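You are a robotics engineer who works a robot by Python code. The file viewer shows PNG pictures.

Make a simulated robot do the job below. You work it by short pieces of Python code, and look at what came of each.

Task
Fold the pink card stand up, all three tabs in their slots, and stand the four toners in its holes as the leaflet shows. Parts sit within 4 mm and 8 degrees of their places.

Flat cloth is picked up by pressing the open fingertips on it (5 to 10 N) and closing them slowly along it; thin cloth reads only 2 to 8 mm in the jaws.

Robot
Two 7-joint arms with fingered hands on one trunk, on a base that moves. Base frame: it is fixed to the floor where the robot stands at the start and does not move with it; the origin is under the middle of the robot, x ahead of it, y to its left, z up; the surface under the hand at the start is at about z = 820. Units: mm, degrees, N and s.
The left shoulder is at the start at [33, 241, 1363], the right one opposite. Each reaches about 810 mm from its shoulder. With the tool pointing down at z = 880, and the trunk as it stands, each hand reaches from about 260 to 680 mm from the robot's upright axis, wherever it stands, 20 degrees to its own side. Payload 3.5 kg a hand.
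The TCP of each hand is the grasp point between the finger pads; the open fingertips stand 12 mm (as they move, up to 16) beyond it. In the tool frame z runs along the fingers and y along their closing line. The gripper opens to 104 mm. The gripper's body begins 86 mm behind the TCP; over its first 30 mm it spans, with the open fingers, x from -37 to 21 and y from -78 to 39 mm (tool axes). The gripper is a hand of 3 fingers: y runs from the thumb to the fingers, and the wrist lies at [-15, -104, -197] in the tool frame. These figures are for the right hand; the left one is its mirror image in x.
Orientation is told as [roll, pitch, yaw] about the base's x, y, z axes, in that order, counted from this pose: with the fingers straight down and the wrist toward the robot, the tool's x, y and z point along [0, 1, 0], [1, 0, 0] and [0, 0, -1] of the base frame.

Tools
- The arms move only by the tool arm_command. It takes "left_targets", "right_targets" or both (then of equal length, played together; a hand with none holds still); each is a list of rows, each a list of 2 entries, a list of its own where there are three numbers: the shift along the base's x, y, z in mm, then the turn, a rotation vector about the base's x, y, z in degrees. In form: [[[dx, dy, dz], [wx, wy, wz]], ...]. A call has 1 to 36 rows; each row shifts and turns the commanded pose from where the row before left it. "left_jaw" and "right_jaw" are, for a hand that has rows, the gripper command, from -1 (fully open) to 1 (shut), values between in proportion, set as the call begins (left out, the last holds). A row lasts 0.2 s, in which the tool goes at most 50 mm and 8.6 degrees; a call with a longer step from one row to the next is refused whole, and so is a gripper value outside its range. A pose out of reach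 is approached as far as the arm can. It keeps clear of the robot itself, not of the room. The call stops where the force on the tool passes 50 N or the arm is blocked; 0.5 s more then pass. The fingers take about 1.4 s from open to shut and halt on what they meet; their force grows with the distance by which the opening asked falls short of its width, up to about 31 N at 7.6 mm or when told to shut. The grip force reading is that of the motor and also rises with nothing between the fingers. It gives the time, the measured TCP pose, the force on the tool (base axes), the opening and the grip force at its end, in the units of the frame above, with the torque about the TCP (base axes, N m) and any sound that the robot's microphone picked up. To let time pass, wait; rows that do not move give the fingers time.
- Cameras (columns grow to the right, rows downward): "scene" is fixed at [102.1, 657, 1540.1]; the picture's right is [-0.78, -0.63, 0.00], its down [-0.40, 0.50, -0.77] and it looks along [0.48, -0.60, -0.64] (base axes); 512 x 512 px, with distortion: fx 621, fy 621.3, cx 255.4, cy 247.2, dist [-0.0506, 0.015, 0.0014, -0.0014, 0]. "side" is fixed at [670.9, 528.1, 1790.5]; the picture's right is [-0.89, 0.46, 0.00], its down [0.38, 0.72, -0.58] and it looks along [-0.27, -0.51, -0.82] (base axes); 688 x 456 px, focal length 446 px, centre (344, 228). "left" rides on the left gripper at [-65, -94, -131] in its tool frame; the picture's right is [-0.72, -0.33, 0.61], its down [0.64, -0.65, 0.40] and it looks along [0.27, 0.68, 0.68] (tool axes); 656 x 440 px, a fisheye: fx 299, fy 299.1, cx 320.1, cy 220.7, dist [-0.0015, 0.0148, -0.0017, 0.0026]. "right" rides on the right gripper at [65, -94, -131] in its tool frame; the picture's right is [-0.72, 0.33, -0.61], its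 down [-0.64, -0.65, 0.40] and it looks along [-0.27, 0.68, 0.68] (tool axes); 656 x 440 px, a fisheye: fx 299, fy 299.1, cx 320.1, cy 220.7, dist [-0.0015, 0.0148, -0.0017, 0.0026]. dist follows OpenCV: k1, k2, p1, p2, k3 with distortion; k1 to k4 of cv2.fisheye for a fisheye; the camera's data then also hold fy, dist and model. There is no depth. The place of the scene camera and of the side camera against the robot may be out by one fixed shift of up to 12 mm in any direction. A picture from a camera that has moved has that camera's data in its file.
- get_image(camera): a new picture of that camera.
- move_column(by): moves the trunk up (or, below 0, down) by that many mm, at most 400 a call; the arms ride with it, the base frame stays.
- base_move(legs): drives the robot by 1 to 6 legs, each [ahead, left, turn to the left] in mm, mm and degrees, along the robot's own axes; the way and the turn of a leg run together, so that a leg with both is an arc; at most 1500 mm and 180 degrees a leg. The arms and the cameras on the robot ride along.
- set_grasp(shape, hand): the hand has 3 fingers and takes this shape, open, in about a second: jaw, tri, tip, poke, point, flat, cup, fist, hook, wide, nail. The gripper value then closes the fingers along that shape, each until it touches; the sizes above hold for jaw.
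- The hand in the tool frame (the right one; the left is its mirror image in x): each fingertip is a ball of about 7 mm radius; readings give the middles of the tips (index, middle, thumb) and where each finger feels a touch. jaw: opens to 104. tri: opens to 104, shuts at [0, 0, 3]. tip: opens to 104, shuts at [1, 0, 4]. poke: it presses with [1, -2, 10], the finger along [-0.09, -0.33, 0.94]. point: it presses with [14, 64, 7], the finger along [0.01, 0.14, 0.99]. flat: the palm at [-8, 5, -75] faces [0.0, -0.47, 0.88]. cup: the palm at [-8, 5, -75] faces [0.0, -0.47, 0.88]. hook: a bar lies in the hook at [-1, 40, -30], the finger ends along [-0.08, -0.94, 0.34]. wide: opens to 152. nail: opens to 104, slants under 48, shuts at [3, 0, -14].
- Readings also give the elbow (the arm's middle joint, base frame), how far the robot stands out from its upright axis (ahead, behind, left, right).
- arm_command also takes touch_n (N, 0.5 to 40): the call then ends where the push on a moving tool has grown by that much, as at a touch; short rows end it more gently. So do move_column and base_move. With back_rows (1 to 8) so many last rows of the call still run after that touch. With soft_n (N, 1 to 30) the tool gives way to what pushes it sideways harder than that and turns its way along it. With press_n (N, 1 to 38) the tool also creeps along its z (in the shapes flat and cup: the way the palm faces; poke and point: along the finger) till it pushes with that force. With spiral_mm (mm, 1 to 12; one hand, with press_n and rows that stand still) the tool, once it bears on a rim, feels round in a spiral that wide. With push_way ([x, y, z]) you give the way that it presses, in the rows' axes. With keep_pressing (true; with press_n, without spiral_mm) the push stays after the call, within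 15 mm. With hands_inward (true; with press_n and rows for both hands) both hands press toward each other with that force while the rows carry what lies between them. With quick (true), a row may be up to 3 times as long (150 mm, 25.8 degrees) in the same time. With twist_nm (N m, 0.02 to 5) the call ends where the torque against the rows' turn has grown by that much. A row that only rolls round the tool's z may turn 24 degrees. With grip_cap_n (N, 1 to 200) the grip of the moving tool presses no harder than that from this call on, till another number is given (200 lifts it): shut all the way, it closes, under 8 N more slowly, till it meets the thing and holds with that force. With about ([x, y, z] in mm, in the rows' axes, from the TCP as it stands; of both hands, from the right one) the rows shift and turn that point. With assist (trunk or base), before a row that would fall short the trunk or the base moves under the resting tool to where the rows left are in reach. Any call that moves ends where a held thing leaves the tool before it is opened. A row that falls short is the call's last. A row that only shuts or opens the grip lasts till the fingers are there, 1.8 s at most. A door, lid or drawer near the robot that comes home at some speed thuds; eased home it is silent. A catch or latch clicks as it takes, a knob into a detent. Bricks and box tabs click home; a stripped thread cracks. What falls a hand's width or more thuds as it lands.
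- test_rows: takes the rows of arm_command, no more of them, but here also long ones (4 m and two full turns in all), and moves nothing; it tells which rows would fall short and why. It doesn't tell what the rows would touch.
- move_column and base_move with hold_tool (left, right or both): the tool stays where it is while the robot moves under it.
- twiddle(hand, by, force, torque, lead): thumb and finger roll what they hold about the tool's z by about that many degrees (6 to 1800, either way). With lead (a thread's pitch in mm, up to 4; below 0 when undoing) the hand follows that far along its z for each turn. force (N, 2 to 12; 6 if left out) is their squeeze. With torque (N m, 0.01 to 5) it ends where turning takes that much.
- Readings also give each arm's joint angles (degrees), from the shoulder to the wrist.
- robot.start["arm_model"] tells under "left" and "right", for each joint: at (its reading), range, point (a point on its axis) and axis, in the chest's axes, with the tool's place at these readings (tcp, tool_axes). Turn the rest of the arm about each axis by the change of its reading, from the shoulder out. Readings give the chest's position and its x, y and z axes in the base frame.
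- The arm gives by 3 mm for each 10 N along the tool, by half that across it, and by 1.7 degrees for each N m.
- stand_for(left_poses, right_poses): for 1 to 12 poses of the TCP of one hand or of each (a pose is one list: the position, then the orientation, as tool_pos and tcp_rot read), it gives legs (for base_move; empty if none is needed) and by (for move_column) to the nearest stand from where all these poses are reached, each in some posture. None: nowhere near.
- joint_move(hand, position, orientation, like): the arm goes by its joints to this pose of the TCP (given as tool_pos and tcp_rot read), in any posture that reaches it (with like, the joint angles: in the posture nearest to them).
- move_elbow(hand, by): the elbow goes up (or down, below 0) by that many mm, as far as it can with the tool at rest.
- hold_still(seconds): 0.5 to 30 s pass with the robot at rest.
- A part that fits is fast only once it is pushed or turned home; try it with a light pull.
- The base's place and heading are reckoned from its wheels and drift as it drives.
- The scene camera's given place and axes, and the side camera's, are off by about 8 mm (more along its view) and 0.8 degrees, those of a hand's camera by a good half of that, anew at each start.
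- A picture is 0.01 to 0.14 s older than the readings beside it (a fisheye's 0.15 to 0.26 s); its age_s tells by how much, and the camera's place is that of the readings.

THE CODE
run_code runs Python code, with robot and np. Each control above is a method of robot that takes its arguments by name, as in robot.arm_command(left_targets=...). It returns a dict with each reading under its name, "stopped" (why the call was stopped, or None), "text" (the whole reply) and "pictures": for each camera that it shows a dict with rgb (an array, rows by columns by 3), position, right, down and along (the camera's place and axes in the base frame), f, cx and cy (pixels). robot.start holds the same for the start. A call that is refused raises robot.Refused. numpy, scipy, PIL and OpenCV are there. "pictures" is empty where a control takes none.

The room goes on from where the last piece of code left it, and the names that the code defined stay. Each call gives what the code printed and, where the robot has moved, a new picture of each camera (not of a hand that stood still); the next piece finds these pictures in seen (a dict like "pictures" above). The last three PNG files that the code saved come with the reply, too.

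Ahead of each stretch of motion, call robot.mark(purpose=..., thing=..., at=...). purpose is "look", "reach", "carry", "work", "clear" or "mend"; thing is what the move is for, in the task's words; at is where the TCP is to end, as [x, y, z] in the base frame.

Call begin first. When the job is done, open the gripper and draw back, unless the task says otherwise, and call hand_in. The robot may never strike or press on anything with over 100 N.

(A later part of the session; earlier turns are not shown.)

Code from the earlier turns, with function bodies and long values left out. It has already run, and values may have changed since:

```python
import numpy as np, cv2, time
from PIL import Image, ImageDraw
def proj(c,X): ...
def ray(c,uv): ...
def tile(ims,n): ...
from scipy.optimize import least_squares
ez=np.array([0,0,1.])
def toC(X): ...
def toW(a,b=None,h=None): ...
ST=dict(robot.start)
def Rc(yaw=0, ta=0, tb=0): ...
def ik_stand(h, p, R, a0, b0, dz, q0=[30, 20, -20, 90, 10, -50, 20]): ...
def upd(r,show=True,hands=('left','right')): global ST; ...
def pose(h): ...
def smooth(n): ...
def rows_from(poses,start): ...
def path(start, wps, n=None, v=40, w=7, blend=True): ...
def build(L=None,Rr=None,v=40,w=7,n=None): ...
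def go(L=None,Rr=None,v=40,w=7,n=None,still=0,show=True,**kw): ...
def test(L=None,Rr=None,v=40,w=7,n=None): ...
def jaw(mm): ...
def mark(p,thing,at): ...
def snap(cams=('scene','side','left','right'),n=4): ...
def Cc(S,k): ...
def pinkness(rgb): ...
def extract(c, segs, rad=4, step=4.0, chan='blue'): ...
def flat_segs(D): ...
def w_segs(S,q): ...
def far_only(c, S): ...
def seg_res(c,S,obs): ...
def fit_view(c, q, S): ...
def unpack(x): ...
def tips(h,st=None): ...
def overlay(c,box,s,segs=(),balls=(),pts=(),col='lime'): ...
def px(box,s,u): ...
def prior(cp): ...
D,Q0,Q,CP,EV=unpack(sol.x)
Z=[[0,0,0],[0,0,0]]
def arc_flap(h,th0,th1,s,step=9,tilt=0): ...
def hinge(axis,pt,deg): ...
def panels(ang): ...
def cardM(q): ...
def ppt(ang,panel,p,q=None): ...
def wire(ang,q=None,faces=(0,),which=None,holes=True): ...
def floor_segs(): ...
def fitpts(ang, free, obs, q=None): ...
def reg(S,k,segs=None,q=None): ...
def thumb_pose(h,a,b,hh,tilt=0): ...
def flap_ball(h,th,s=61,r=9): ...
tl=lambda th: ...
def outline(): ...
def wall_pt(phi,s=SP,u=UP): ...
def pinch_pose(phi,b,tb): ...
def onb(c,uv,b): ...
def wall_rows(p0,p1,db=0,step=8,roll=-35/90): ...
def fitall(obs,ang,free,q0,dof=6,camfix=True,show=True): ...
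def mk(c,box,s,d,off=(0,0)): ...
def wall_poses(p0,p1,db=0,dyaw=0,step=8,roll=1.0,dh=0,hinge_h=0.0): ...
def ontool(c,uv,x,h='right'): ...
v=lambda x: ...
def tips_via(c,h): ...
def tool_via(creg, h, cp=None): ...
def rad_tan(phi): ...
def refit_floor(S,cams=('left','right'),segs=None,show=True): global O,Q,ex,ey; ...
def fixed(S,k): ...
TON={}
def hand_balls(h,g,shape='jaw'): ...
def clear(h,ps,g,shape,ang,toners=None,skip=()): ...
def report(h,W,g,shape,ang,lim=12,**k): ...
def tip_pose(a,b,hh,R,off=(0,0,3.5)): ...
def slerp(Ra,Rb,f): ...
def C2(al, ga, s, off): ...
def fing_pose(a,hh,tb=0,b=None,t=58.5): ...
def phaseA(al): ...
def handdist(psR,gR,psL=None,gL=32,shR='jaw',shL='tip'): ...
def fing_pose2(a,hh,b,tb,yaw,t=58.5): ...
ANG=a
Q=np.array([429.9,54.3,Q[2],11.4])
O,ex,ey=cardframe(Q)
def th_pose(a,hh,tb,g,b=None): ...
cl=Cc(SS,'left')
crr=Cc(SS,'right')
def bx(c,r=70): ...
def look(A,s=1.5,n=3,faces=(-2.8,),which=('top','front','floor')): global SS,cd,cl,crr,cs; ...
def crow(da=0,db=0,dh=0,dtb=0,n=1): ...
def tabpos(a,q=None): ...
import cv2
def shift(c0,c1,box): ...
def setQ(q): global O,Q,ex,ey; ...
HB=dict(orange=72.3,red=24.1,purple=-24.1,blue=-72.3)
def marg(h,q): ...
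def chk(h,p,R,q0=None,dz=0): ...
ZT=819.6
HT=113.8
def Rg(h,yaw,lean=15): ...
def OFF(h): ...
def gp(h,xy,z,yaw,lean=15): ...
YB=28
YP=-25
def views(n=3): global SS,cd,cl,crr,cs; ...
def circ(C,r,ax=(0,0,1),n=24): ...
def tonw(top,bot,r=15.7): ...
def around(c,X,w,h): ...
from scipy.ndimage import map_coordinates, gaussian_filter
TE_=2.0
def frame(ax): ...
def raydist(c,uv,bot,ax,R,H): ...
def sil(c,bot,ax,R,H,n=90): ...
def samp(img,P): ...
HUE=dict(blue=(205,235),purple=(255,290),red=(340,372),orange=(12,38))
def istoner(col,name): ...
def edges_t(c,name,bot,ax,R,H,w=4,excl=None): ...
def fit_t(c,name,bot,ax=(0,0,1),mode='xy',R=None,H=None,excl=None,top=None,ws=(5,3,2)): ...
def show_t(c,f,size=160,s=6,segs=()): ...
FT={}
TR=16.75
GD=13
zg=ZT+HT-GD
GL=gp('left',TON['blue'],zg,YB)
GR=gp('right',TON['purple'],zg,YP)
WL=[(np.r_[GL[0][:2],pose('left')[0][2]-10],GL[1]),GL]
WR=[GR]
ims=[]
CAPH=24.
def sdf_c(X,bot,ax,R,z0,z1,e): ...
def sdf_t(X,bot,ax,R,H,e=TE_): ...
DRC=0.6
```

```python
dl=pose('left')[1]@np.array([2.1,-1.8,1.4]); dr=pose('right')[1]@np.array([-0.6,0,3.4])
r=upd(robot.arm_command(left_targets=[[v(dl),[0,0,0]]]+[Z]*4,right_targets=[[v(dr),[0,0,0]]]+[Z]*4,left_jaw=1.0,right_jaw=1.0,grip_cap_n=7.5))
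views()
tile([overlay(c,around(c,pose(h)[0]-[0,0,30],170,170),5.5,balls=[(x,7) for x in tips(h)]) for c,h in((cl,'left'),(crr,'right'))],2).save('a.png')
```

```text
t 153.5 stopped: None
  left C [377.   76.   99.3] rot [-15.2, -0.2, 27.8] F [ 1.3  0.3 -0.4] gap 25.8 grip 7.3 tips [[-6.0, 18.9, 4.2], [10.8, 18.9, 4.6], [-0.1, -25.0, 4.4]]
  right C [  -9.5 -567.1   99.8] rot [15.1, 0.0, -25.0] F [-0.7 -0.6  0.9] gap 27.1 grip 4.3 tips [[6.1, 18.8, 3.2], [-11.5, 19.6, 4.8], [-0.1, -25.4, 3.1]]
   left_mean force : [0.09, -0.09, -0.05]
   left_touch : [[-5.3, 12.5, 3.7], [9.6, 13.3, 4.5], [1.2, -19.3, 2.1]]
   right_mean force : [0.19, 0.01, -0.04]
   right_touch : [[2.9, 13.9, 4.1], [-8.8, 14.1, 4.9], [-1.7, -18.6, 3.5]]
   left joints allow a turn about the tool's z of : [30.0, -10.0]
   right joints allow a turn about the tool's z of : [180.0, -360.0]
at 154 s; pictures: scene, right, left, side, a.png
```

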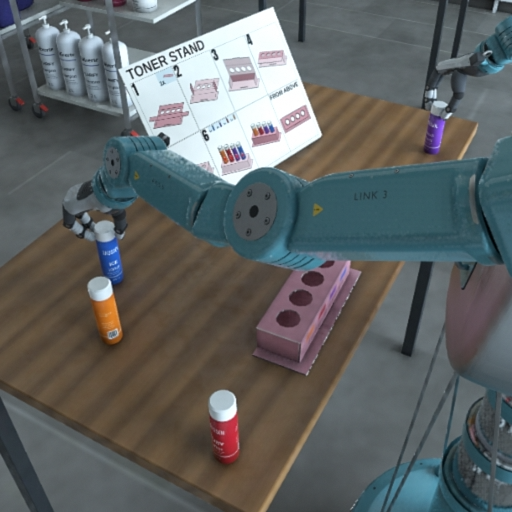

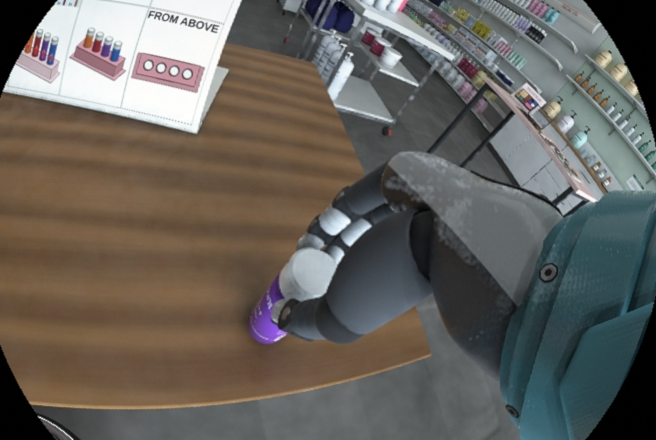

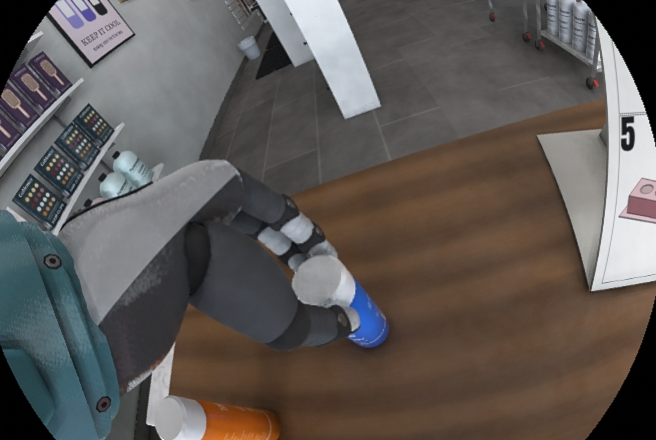

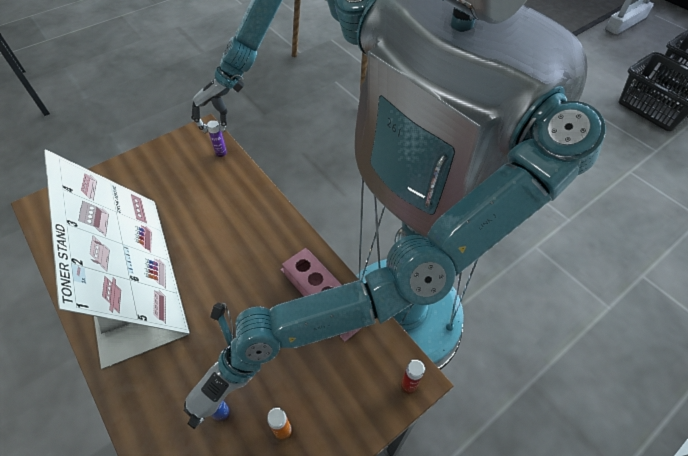

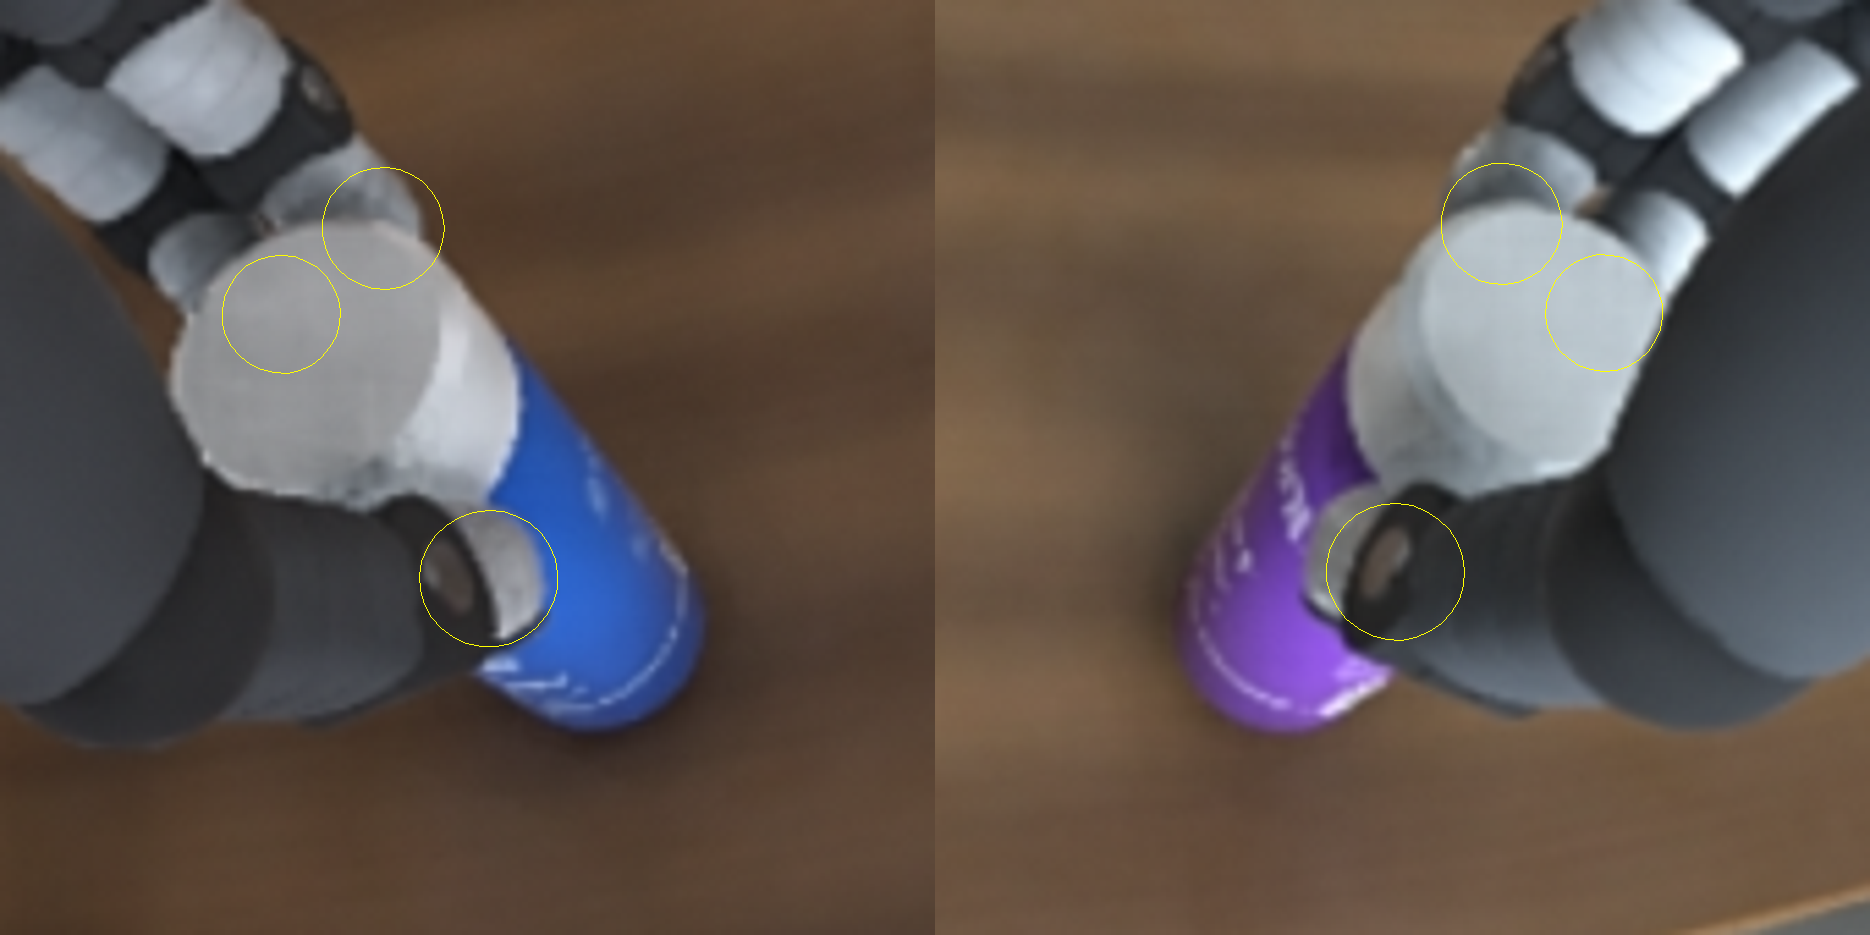

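```python
HELD={}
ims=[]
for c,n_,h in((cl,'blue','left'),(crr,'purple','right')):
    p,R=pose(h); b0=p+R@OFF(h)-[0,0,HT-GD]
    f=fit_t(c,n_,b0,mode='xyz',R=17.0); g=fit_t(c,n_,f['bot'],mode='tilt',R=17.0); ims.append(show_t(c,g))
    HELD[h]=((f['bot']-p)@R,f['ax']@R); print('  bottom in tool',np.round(HELD[h][0],1),'tilt fit',np.round((g['bot']-p)@R,1),np.round(np.degrees(g['ax'][:2]),1),'TCP above bottom',round(p[2]-f['bot'][2],1))
tile(ims,2).save('a.png')
def bp(h,X,yaw,lean=15):
    R=Rg(h,yaw,lean); return (np.asarray(X,float)-R@HELD[h][0],R)
HA=51.2; HTOP=45.8
pL,RL=pose('left'); pR,RR=pose('right')
WL=[(pL+[-3,0,22],RL),bp('left',(700,140,ZT+70),18),bp('left',toW(HA+25,-60,HTOP+22),-5),bp('left',toW(HA,HB['blue'],HTOP+12),-8)]
WR=[(pR+[0,0,22],RR),bp('right',toW(60,-480,55),-12),bp('right',toW(100,-320,HTOP+20),8)]
a=build(WL,WR,v=30,w=5); n=len(a['left_targets']); print(n)
PL=path(pose('left'),WL,n,30,5); PR=path(pose('right'),WR,n,30,5)
print([handdist(y,26,x,26,'jaw','jaw') for x,y in zip(PL,PR)][-4:])
oth={k:TON[k] for k in('red','orange')}
print(min(min(clear('left',x,26,'jaw',ANG,oth).values()) for x in PL))
print(robot.test_rows(**a)['text'])
print(robot.test_rows(**build(WL+[bp('left',toW(HA,HB['blue'],0),-8)],None))['text'])
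```

```text
blue xyz bot [783.3 210.9 816.4] top [783.3 210.9 930.2] R 17.0 H 113.8 n 64 med 0.17
blue tilt bot [783.3 211.  816.4] top [783.1 210.8 930.2] R 17.0 H 113.8 n 64 med 0.18
  bottom in tool [ 31.2   1.7 100.5] tilt fit [ 31.3   1.8 100.5] [-0.1 -0.1] TCP above bottom 105.2
purple xyz bot [ 543.3 -506.5  818. ] top [ 543.3 -506.5  931.8] R 17.0 H 113.8 n 41 med 0.17
purple tilt bot [ 543.2 -506.9  818. ] top [ 543.3 -506.3  931.8] R 17.0 H 113.8 n 40 med 0.16
  bottom in tool [-29.    1.3 100. ] tilt fit [-29.4   1.4  99.9] [0.1 0.3] TCP above bottom 104.1
16
[217.8, 201.0, 188.2, 179.6]
98.67607745917897
every row is in reach
left fingertips at the last pose, as now bent (base frame): [[512.0, -21.0, 985.0], [514.0, -5.0, 980.0], [469.0, -10.0, 983.0]]
right fingertips at the last pose, as now bent (base frame): [[614.0, -229.0, 990.0], [617.0, -245.0, 985.0], [571.0, -241.0, 989.0]]
every row is in reach
left fingertips at the last pose, as now bent (base frame): [[511.0, -21.0, 927.0], [514.0, -5.0, 922.0], [469.0, -9.0, 925.0]]
at 154 s; pictures: scene, side, a.png
```

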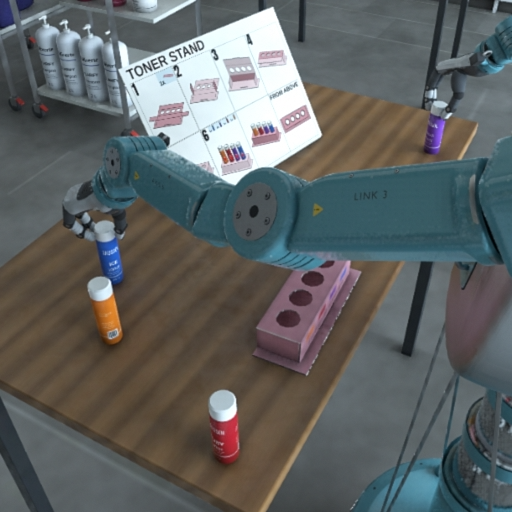

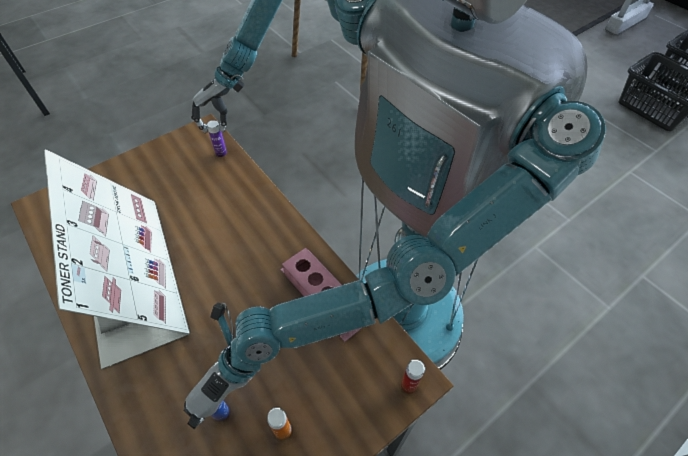

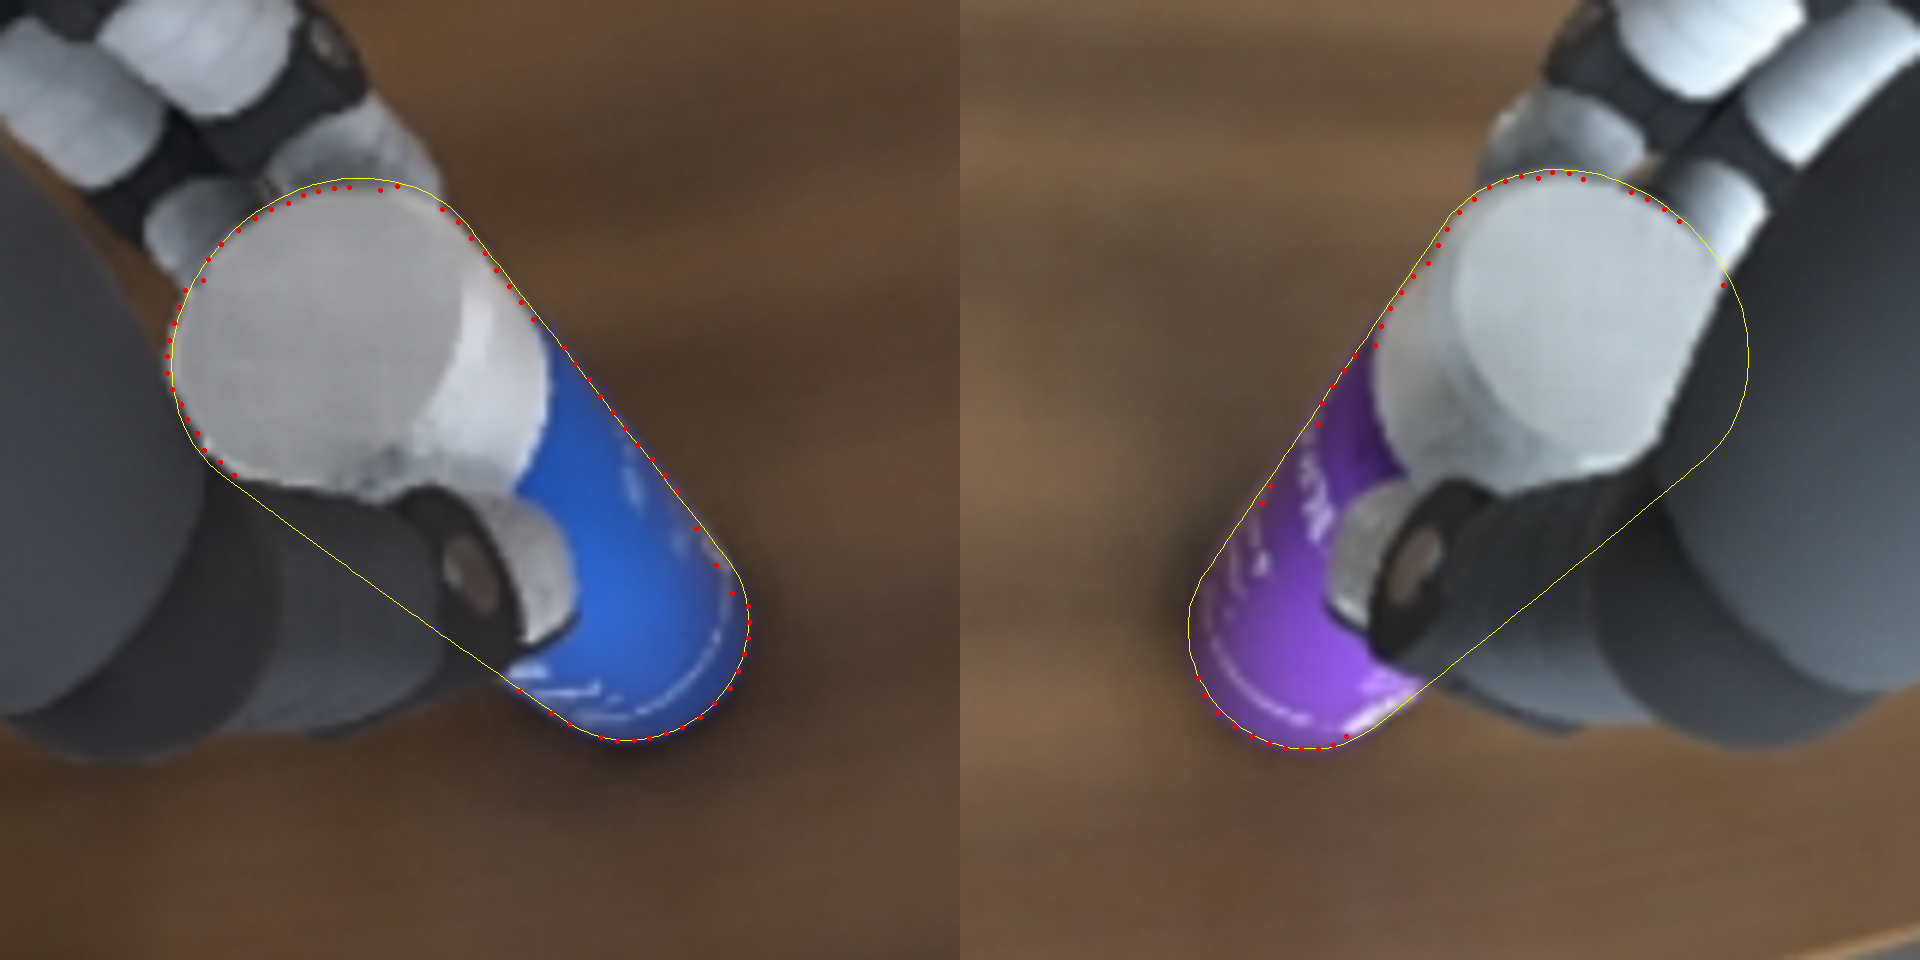

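```python
TR=16.8; DRC=0.45
for c,n_,h in((cl,'blue','left'),(crr,'purple','right')):
    p,R=pose(h); f=fit_t(c,n_,p+R@HELD[h][0],mode='xyz'); HELD[h]=((f['bot']-p)@R,f['ax']@R); print(np.round(HELD[h][0],1))
WL=[(pL+[-3,0,22],RL),bp('left',(700,140,ZT+70),18),bp('left',toW(HA+25,-60,HTOP+22),-5),bp('left',toW(HA,HB['blue'],HTOP+12),-8)]
WR=[(pR+[0,0,22],RR),bp('right',toW(60,-480,55),-12),bp('right',toW(100,-300,HTOP+20),8)]
a=build(WL,WR,v=30,w=5); a={k:[Z]+x for k,x in a.items()}
mark('carry','blue toner (left hand) and purple toner (right hand)',WL[-1][0])
r=upd(robot.arm_command(**a,left_jaw=1.0,right_jaw=1.0,grip_cap_n=12))
print(np.round(pose('left')[0]-WL[-1][0],1),ST['left_joint angles'],ST['right_joint angles'])
views(4)
p,R=pose('left'); f=fit_t(cl,'blue',p+R@HELD['left'][0],R@HELD['left'][1],mode='tilt'); print(np.round(toC(f['bot']),1),np.round(np.degrees(f['ax'][:2]),1))
show_t(cl,f,300,5,wire(ANG,faces=(-2.8,),which=['top'])+wire(ANG,which=['floor'])).save('a.png')
```

```text
blue xyz bot [783.  210.6 817. ] top [783.  210.6 930.8] R 16.8 H 113.8 n 68 med 0.23
[ 30.9   1.3 100. ]
purple xyz bot [ 543.  -506.2  818.4] top [ 543.  -506.2  932.2] R 16.8 H 113.8 n 38 med 0.18
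[-28.7   0.9  99.6]
t 157.4 stopped: None
  left C [ 48.2 -74.7 162.7] rot [-14.9, 0.1, -8.0] F [ 0.5 -0.  -0.9] gap 26.5 grip 11.6 tips [[-6.0, 18.9, 4.2], [10.8, 18.9, 4.6], [-0.9, -23.0, 3.3]]
  right C [  98.4 -297.7  169. ] rot [14.9, 0.0, 7.8] F [-0.6 -0.1 -0.8] gap 27.9 grip 12.1 tips [[6.9, 18.3, 4.6], [-11.5, 19.6, 4.8], [0.3, -23.5, 2.0]]
   left_touch : [[-5.6, 13.9, 3.5], [9.9, 16.2, 4.1], [1.1, -18.1, 3.3]]
   right_touch : [[2.4, 13.8, 2.7], [-8.7, 15.5, 4.2], [-1.1, -17.5, 2.6]]
   left joints allow a turn about the tool's z of : [230.0, -40.0]
   right joints allow a turn about the tool's z of : [120.0, -20.0]
[-0.6  0.8  0.3] [38.2, 11.1, -65.0, 117.9, 15.8, -86.6, 60.3] [61.2, 82.3, -83.5, 128.2, 38.6, -43.1, 75.8]
blue tilt bot [502.3  -8.6 880.7] top [495.4  -7.6 994.2] R 16.8 H 113.8 n 50 med 0.19
[ 56.7 -74.3  58.4] [-3.5  0.5]
at 157 s; pictures: scene, right, left, side, a.png
```

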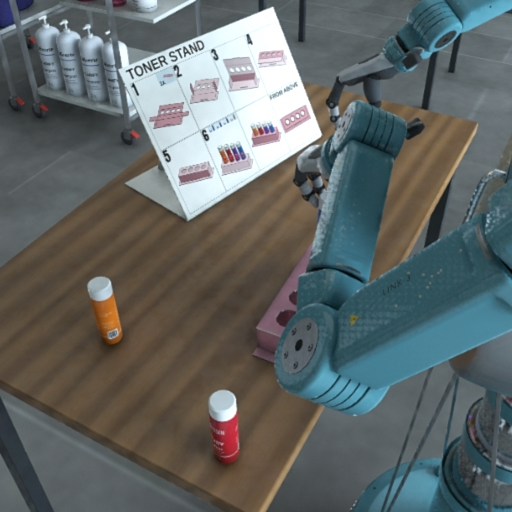

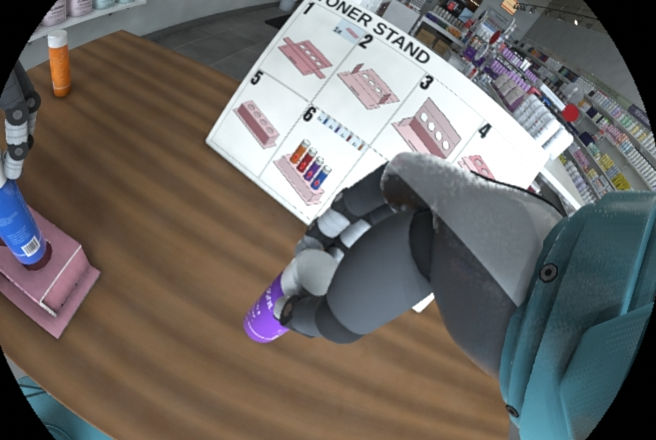

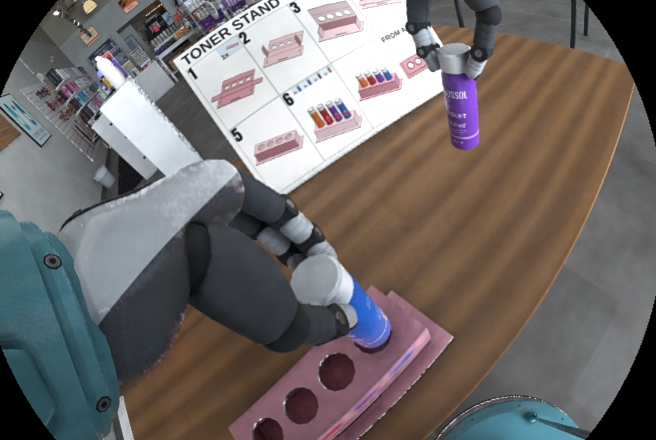

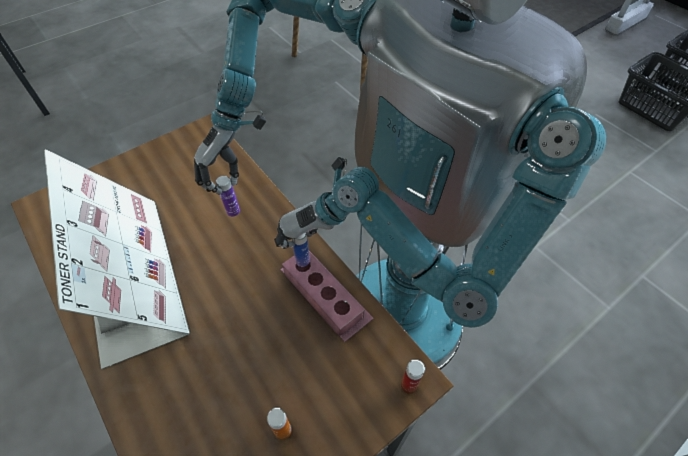

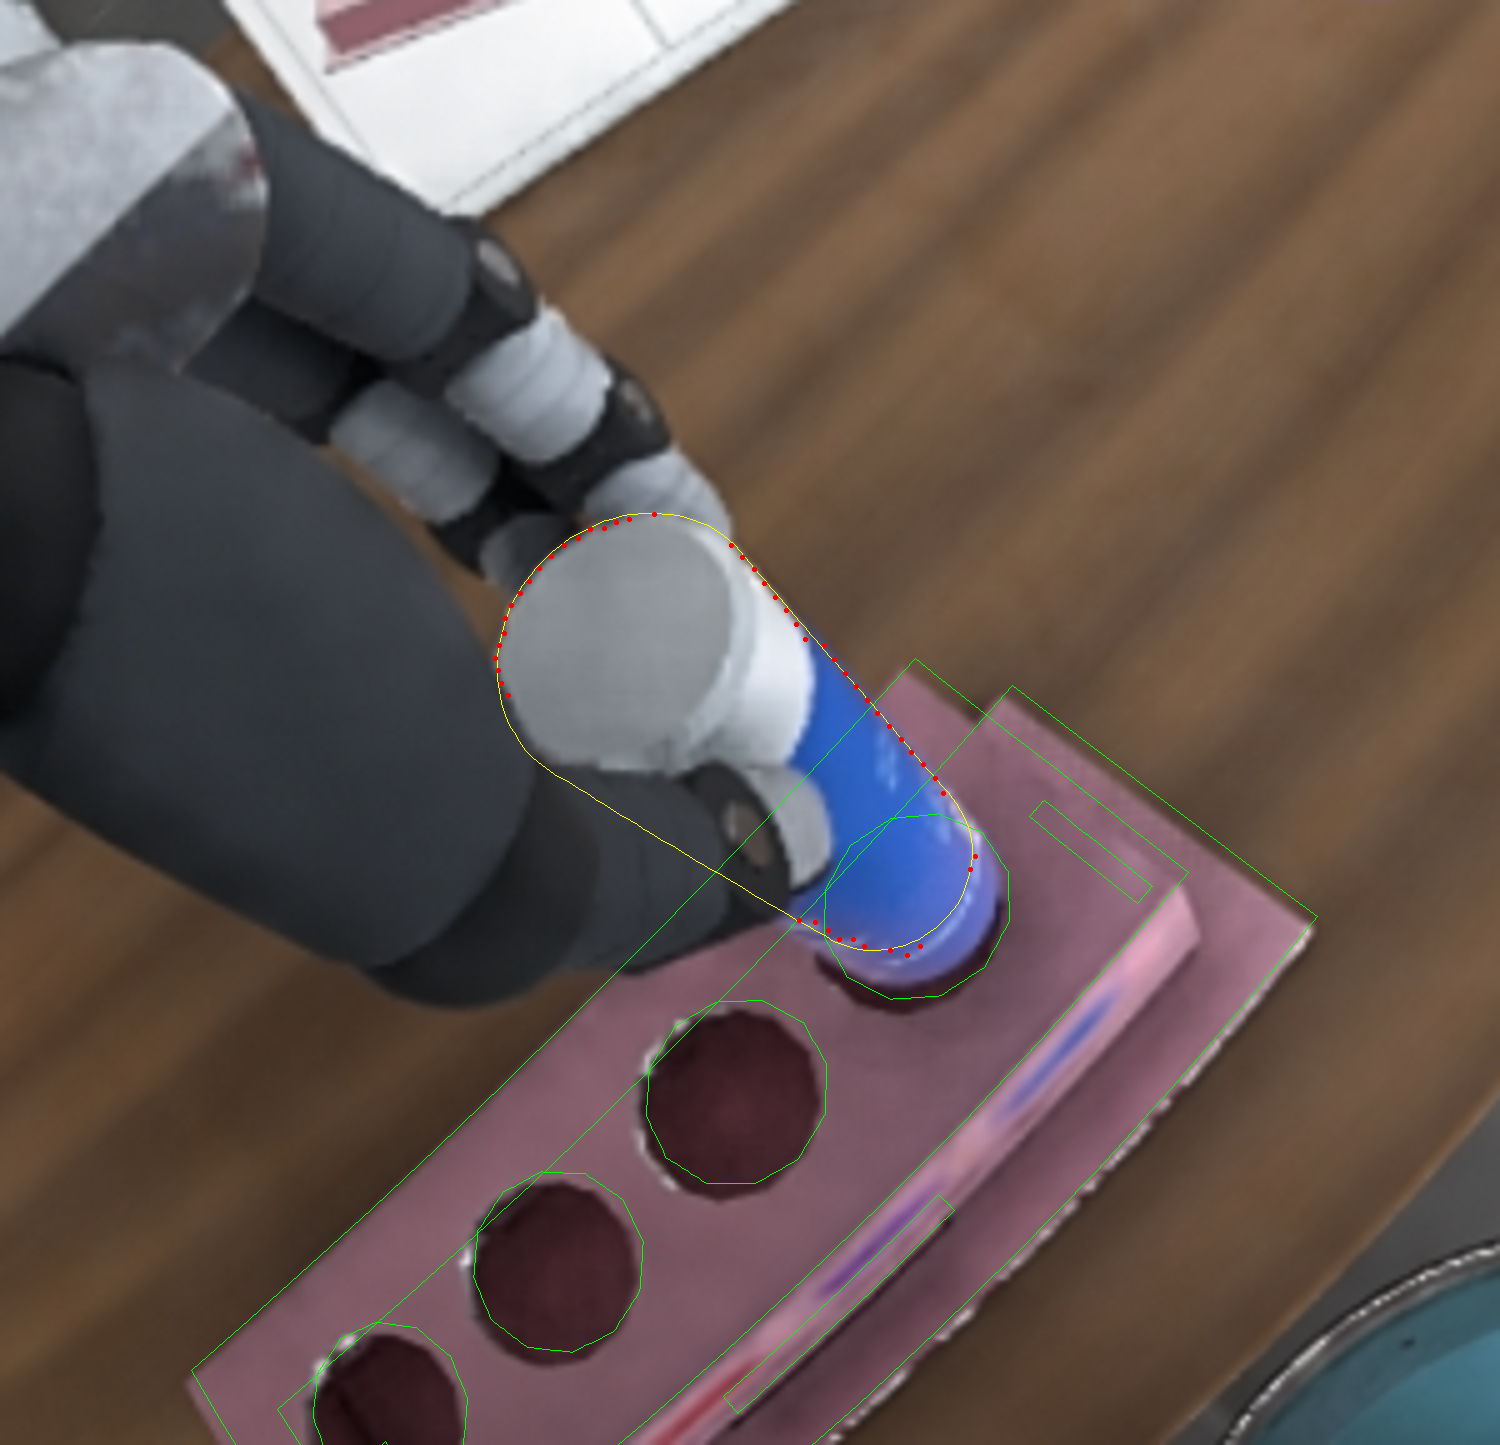

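```python
HUE.update(blue=(205,262),purple=(255,305))
def istoner(col,name):
    hsv=cv2.cvtColor(np.clip(col,0,255).astype(np.float32).reshape(-1,1,3)/255,cv2.COLOR_RGB2HSV)[:,0]; h=hsv[:,0]; lo,hi=HUE[name]
    body=(((h>lo)&(h<hi))|((h+360>lo)&(h+360<hi)))&(hsv[:,1]>(0.62 if name in('red','orange') else 0.25)); cap=(hsv[:,1]<0.16)&(hsv[:,2]>0.5)
    return body,cap
def stand_pts(holes=('orange','red','purple','blue'),rh=18.2):
    S=[]  # (point, tangent) in the card frame
    def seg(a,b,n,tag):
        a,b=np.array(a,float),np.array(b,float)
        for f in (np.arange(n)+.5)/n: S.append((a+f*(b-a),(b-a)/np.linalg.norm(b-a),tag))
    t=D['top']; fl=D['floor']
    seg((86.9,-t,45.8),(86.9,t,45.8),30,'rear'); seg((17,t,45.8),(85,t,45.8),10,'end'); seg((17,-t,45.8),(85,-t,45.8),10,'end')
    seg((1,fl,0),(85,fl,0),10,'fend'); seg((1,-fl,0),(85,-fl,0),10,'fend')
    for k in holes:
        for th in np.linspace(0,2*np.pi,24,endpoint=False): S.append((np.array([HA+rh*np.cos(th),HB[k]+rh*np.sin(th),45.8]),np.array([-np.sin(th),np.cos(th),0]),k))
    return S
def ispink(col):
    hsv=cv2.cvtColor(np.clip(col,0,255).astype(np.float32).reshape(-1,1,3)/255,cv2.COLOR_RGB2HSV)[:,0]; return (hsv[:,0]>315)&(hsv[:,0]<358)&(hsv[:,1]>.15)&(hsv[:,1]<.5),hsv
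def fit_stand(c,q0=None,holes=('orange','red','purple','blue'),ws=(5,3,2),rh=18.2,show=True):
    q=np.array(Q if q0 is None else q0,float)[:4].copy(); img=c['rgb'].astype(np.float32); S=stand_pts(holes,rh); P=np.array([s[0] for s in S]); T=np.array([s[1] for s in S]); tag=[s[2] for s in S]
    def W(q,P): M=cardM(np.r_[q,0,0]); return P@M[:3,:3].T+M[:3,3]
    for w in ws:
        U=proj(c,W(q,P)); Tn=proj(c,W(q,P+T*.5))-U; N=np.c_[Tn[:,1],-Tn[:,0]]; N/=np.linalg.norm(N,axis=1)[:,None]
        cc=(np.asarray(c['position'])-q[:3])@cardM(np.r_[q,0,0])[:3,:3]
        inw=np.array([(p-np.array([HA,HB[g],45.8])) if g in HB else (np.array([-1,0,0]) if g=='rear' else np.array([0,-np.sign(p[1]),0])) for p,g in zip(P,tag)],float); inw/=np.linalg.norm(inw,axis=1)[:,None]
        sgn=np.sign(np.sum((proj(c,W(q,P+inw))-U)*N,1)); N=-N*sgn[:,None]   # N points off the pink face
        far=np.sum((cc-P)*inw,1)>0   # the cut edge is hidden from this camera
        s=np.arange(-w-3,w+3.01,.25); C=samp(img,U[:,None]+N[:,None]*s[None,:,None]); G=np.linalg.norm(C[:,4:]-C[:,:-4],axis=2); sg=s[2:-2]; idx=[]; E=[]
        for i in range(len(P)):
            if not far[i] or not(3<U[i,0]<img.shape[1]-4 and 3<U[i,1]<img.shape[0]-4): continue
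            pk,hsv=ispink(C[i]); cand=[]
            for j in range(5,len(sg)-5):
                if abs(sg[j])<=w and G[i,j]>=G[i,j-1] and G[i,j]>=G[i,j+1] and G[i,j]>8 and pk[j-5]:
                    o=hsv[min(j+9,len(s)-1)]; 
                    good=(o[2]<.72*hsv[j-5,2] and(o[0]>325 or o[0]<8) and o[1]>.3) if tag[i] in HB else (10<o[0]<45 and .3<o[1]<.62)
                    if good: cand.append(j)
            if cand:
                j=max(cand,key=lambda j:G[i,j]); k=slice(j-4,j+5); ww=np.maximum(G[i,k]-.5*G[i,j],0); idx.append(i); E.append(U[i]+N[i]*(sg[k]@ww/ww.sum()))
        E=np.array(E); idx=np.array(idx)
        sol=least_squares(lambda x:np.r_[np.sum((proj(c,W(x,P[idx]))-E)*N[idx],1),(x[2]-Q[2])/6],q,loss='cauchy',f_scale=.5); q=sol.x
    if show: print('stand origin C',np.round(toC(q[:3]),1),'dyaw',round(q[3]-Q[3],2),'n',len(E),'med',round(float(np.median(np.abs(sol.fun))),2),{g:(int(sum(tag[i]==g for i in idx)),round(float(np.median([sol.fun[k] for k,i in enumerate(idx) if tag[i]==g])),2)) for g in set(tag[i] for i in idx)})
    return dict(q=q,E=E,W=lambda P,q=q:W(q,np.asarray(P,float)))
def show_ts(c,f,st,box,s):
    im=overlay(c,box,s,wire(ANG,np.r_[st['q'],0,0],faces=(-2.8,),which=['top'],holes=False)+sum([circ(st['W']([HA,b,45.8]),18.2) for b in HB.values()],[])); d=ImageDraw.Draw(im); tf=lambda u:(u+.5-[max(box[0],0),max(box[1],0)])*s
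    if f is not None:
        P,N=sil(c,f['bot'],f['ax'],f['R'],f['H'],200); d.line([tuple(p) for p in tf(np.r_[P,P[:1]])],fill='yellow')
    for p in tf(np.r_[f['E'],st['E']] if f is not None else st['E']): d.ellipse([p[0]-2,p[1]-2,p[0]+2,p[1]+2],fill='red')
    return im
def rel(f,st,name):
    Hc=st['W']([HA,HB[name],HTOP]); d=f['bot']-Hc; print('  foot - hole (a,b,h)',np.round([d@ex,d@ey,d[2]],1),'tilt a,b',np.round(np.degrees([f['ax']@ex,f['ax']@ey]),1)); return d
p,R=pose('left'); f=fit_t(cl,'blue',p+R@HELD['left'][0],R@HELD['left'][1],mode='tilt'); st=fit_stand(cl); rel(f,st,'blue')
f3=fit_t(cl,'blue',f['bot'],f['ax'],mode='free'); rel(f3,st,'blue')
f2=fit_t(crr,'blue',f['bot'],f['ax'],mode='xyz'); st2=fit_stand(crr); rel(f2,st2,'blue')
tile([show_ts(cl,f,st,(225,235,465,440),4.4),show_ts(crr,f2,st2,(0,150,120,350),4.5)],2).crop((0,0,1600,902)).save('a.png')
```

```text
blue tilt bot [494.3  -9.  880.5] top [496.5  -7.7 994.2] R 16.8 H 113.8 n 60 med 0.16
stand origin C [-0.9  2.5 -0.1] dyaw 0.43 n 68 med 0.11 {'fend': (10, 0.03), 'end': (4, -0.12), 'purple': (11, 0.17), 'red': (11, -0.01), 'orange': (6, 0.06), 'blue': (7, 0.15), 'rear': (19, -0.04)}
  foot - hole (a,b,h) [-2.1 -3.6 12.5] tilt a,b [1.2 0.4]
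blue free bot [494.9  -8.9 878.2] top [498.8  -7.6 991.9] R 16.8 H 113.8 n 60 med 0.19
  foot - hole (a,b,h) [-1.4 -3.6 10.1] tilt a,b [2.  0.2]
blue xyz bot [493.4  -6.6 882.2] top [495.6  -5.3 996. ] R 16.8 H 113.8 n 46 med 0.19
stand origin C [-2.   3.1 -0.2] dyaw 0.82 n 22 med 0.13 {'rear': (11, -0.01), 'blue': (11, -0.09)}
  foot - hole (a,b,h) [-1.8 -2.1 14.3] tilt a,b [1.2 0.4]
at 157 s; pictures: a.png
```

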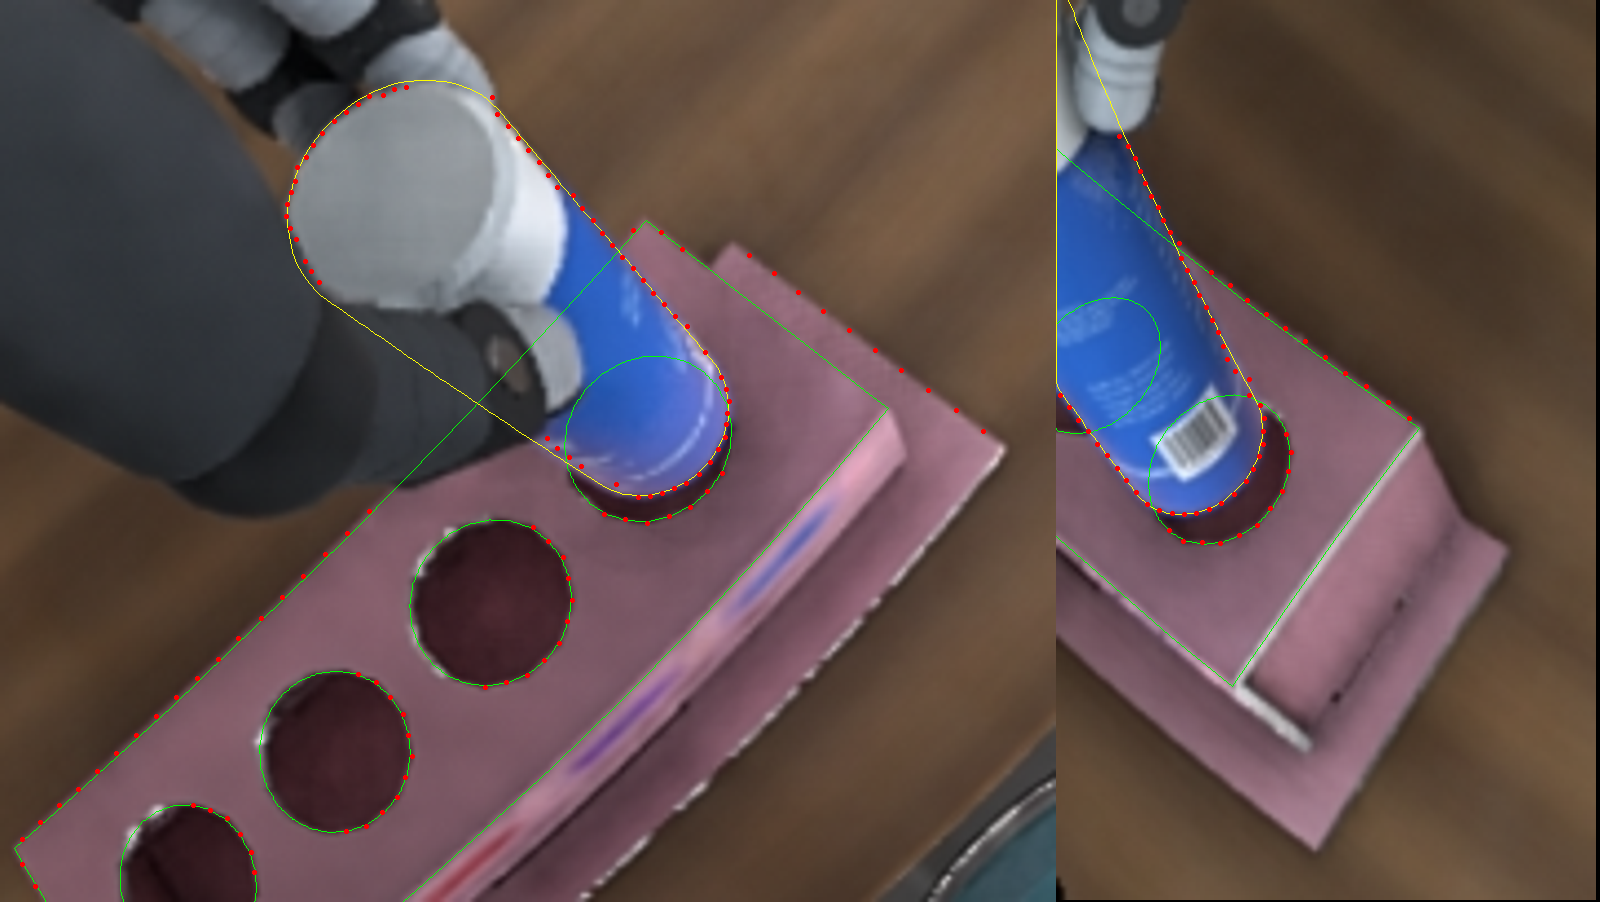

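```python
def adj(h,foot,da,db,dh,ta=0,tb=0,n=2,still=0,**kw):
    rows=[[v((ex*da+ey*db+ez*dh)/n),v((ex*tb-ey*ta)/n)]]*n+[Z]*still   # ta, tb: lean of the toner toward +a, +b that is taken out
    return upd(robot.arm_command(**{h+'_targets':rows},about=v(foot-pose(h)[0]),**kw),hands=(h,))
mark('carry','blue toner',pose('left')[0]+ex*2.5+ey*3.6-ez*60)
r=adj('left',f['bot'],2.5,3.6,-9.5,1.2,0.4)
def meas(h,name,f0=None,other=True):
    global f,st,f2,st2
    c,c2=(cl,crr) if h=='left' else (crr,cl); p,R=pose(h)
    f=fit_t(c,name,p+R@HELD[h][0],R@HELD[h][1],mode='tilt'); HELD[h]=((f['bot']-p)@R,f['ax']@R); st=fit_stand(c,holes=FREE); rel(f,st,name)
    ims=[show_ts(c,f,st,around(c,f['bot'],200,190),5)]
    if other:
        try:
            f2=fit_t(c2,name,f['bot'],f['ax'],mode='xyz'); st2=fit_stand(c2,holes=FREE); rel(f2,st2,name); ims.append(show_ts(c2,f2,st2,around(c2,f['bot'],140,140),6.7))
        except Exception as e: print('second view failed',e)
    tile(ims,2).save('a.png')
FREE=['orange','red','purple','blue']
HELD['left']=((f['bot']-p)@R,f['ax']@R)
views(4); meas('left','blue')
```

```text
t 158.3 stopped: None
  left C [ 49.  -73.3 153.7] rot [-14.2, -0.5, -8.1] F [-1.   0.2 -0.8] gap 26.5 grip 11.8 tips [[-6.0, 18.9, 4.2], [10.8, 18.9, 4.6], [-0.9, -23.0, 3.3]]
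   left_touch : [[-5.3, 14.0, 3.5], [10.4, 15.1, 3.6], [1.2, -19.0, 3.1]]
   right_touch : [[3.6, 13.7, 3.2], [-8.8, 14.7, 3.9], [-1.2, -17.9, 1.6]]
   left joints allow a turn about the tool's z of : [230.0, -40.0]
blue tilt bot [495.   -4.8 871.5] top [495.5  -4.9 985.3] R 16.8 H 113.8 n 58 med 0.1
stand origin C [-0.6  3.7 -1.3] dyaw 0.6 n 63 med 0.14 {'fend': (10, -0.04), 'end': (5, 0.02), 'purple': (11, 0.02), 'red': (11, 0.03), 'orange': (6, 0.07), 'blue': (1, 0.85), 'rear': (19, 0.01)}
  foot - hole (a,b,h) [-1.  -0.9  4.7] tilt a,b [ 0.3 -0.1]
blue xyz bot [494.2  -7.3 875.6] top [494.7  -7.4 989.4] R 16.8 H 113.8 n 47 med 0.26
stand origin C [-0.3  2.3  0.2] dyaw 0.57 n 18 med 0.06 {'rear': (12, -0.03), 'blue': (6, -0.01)}
  foot - hole (a,b,h) [-2.6 -1.8  7.2] tilt a,b [ 0.3 -0.1]
at 158 s; pictures: scene, left, side, a.png
```

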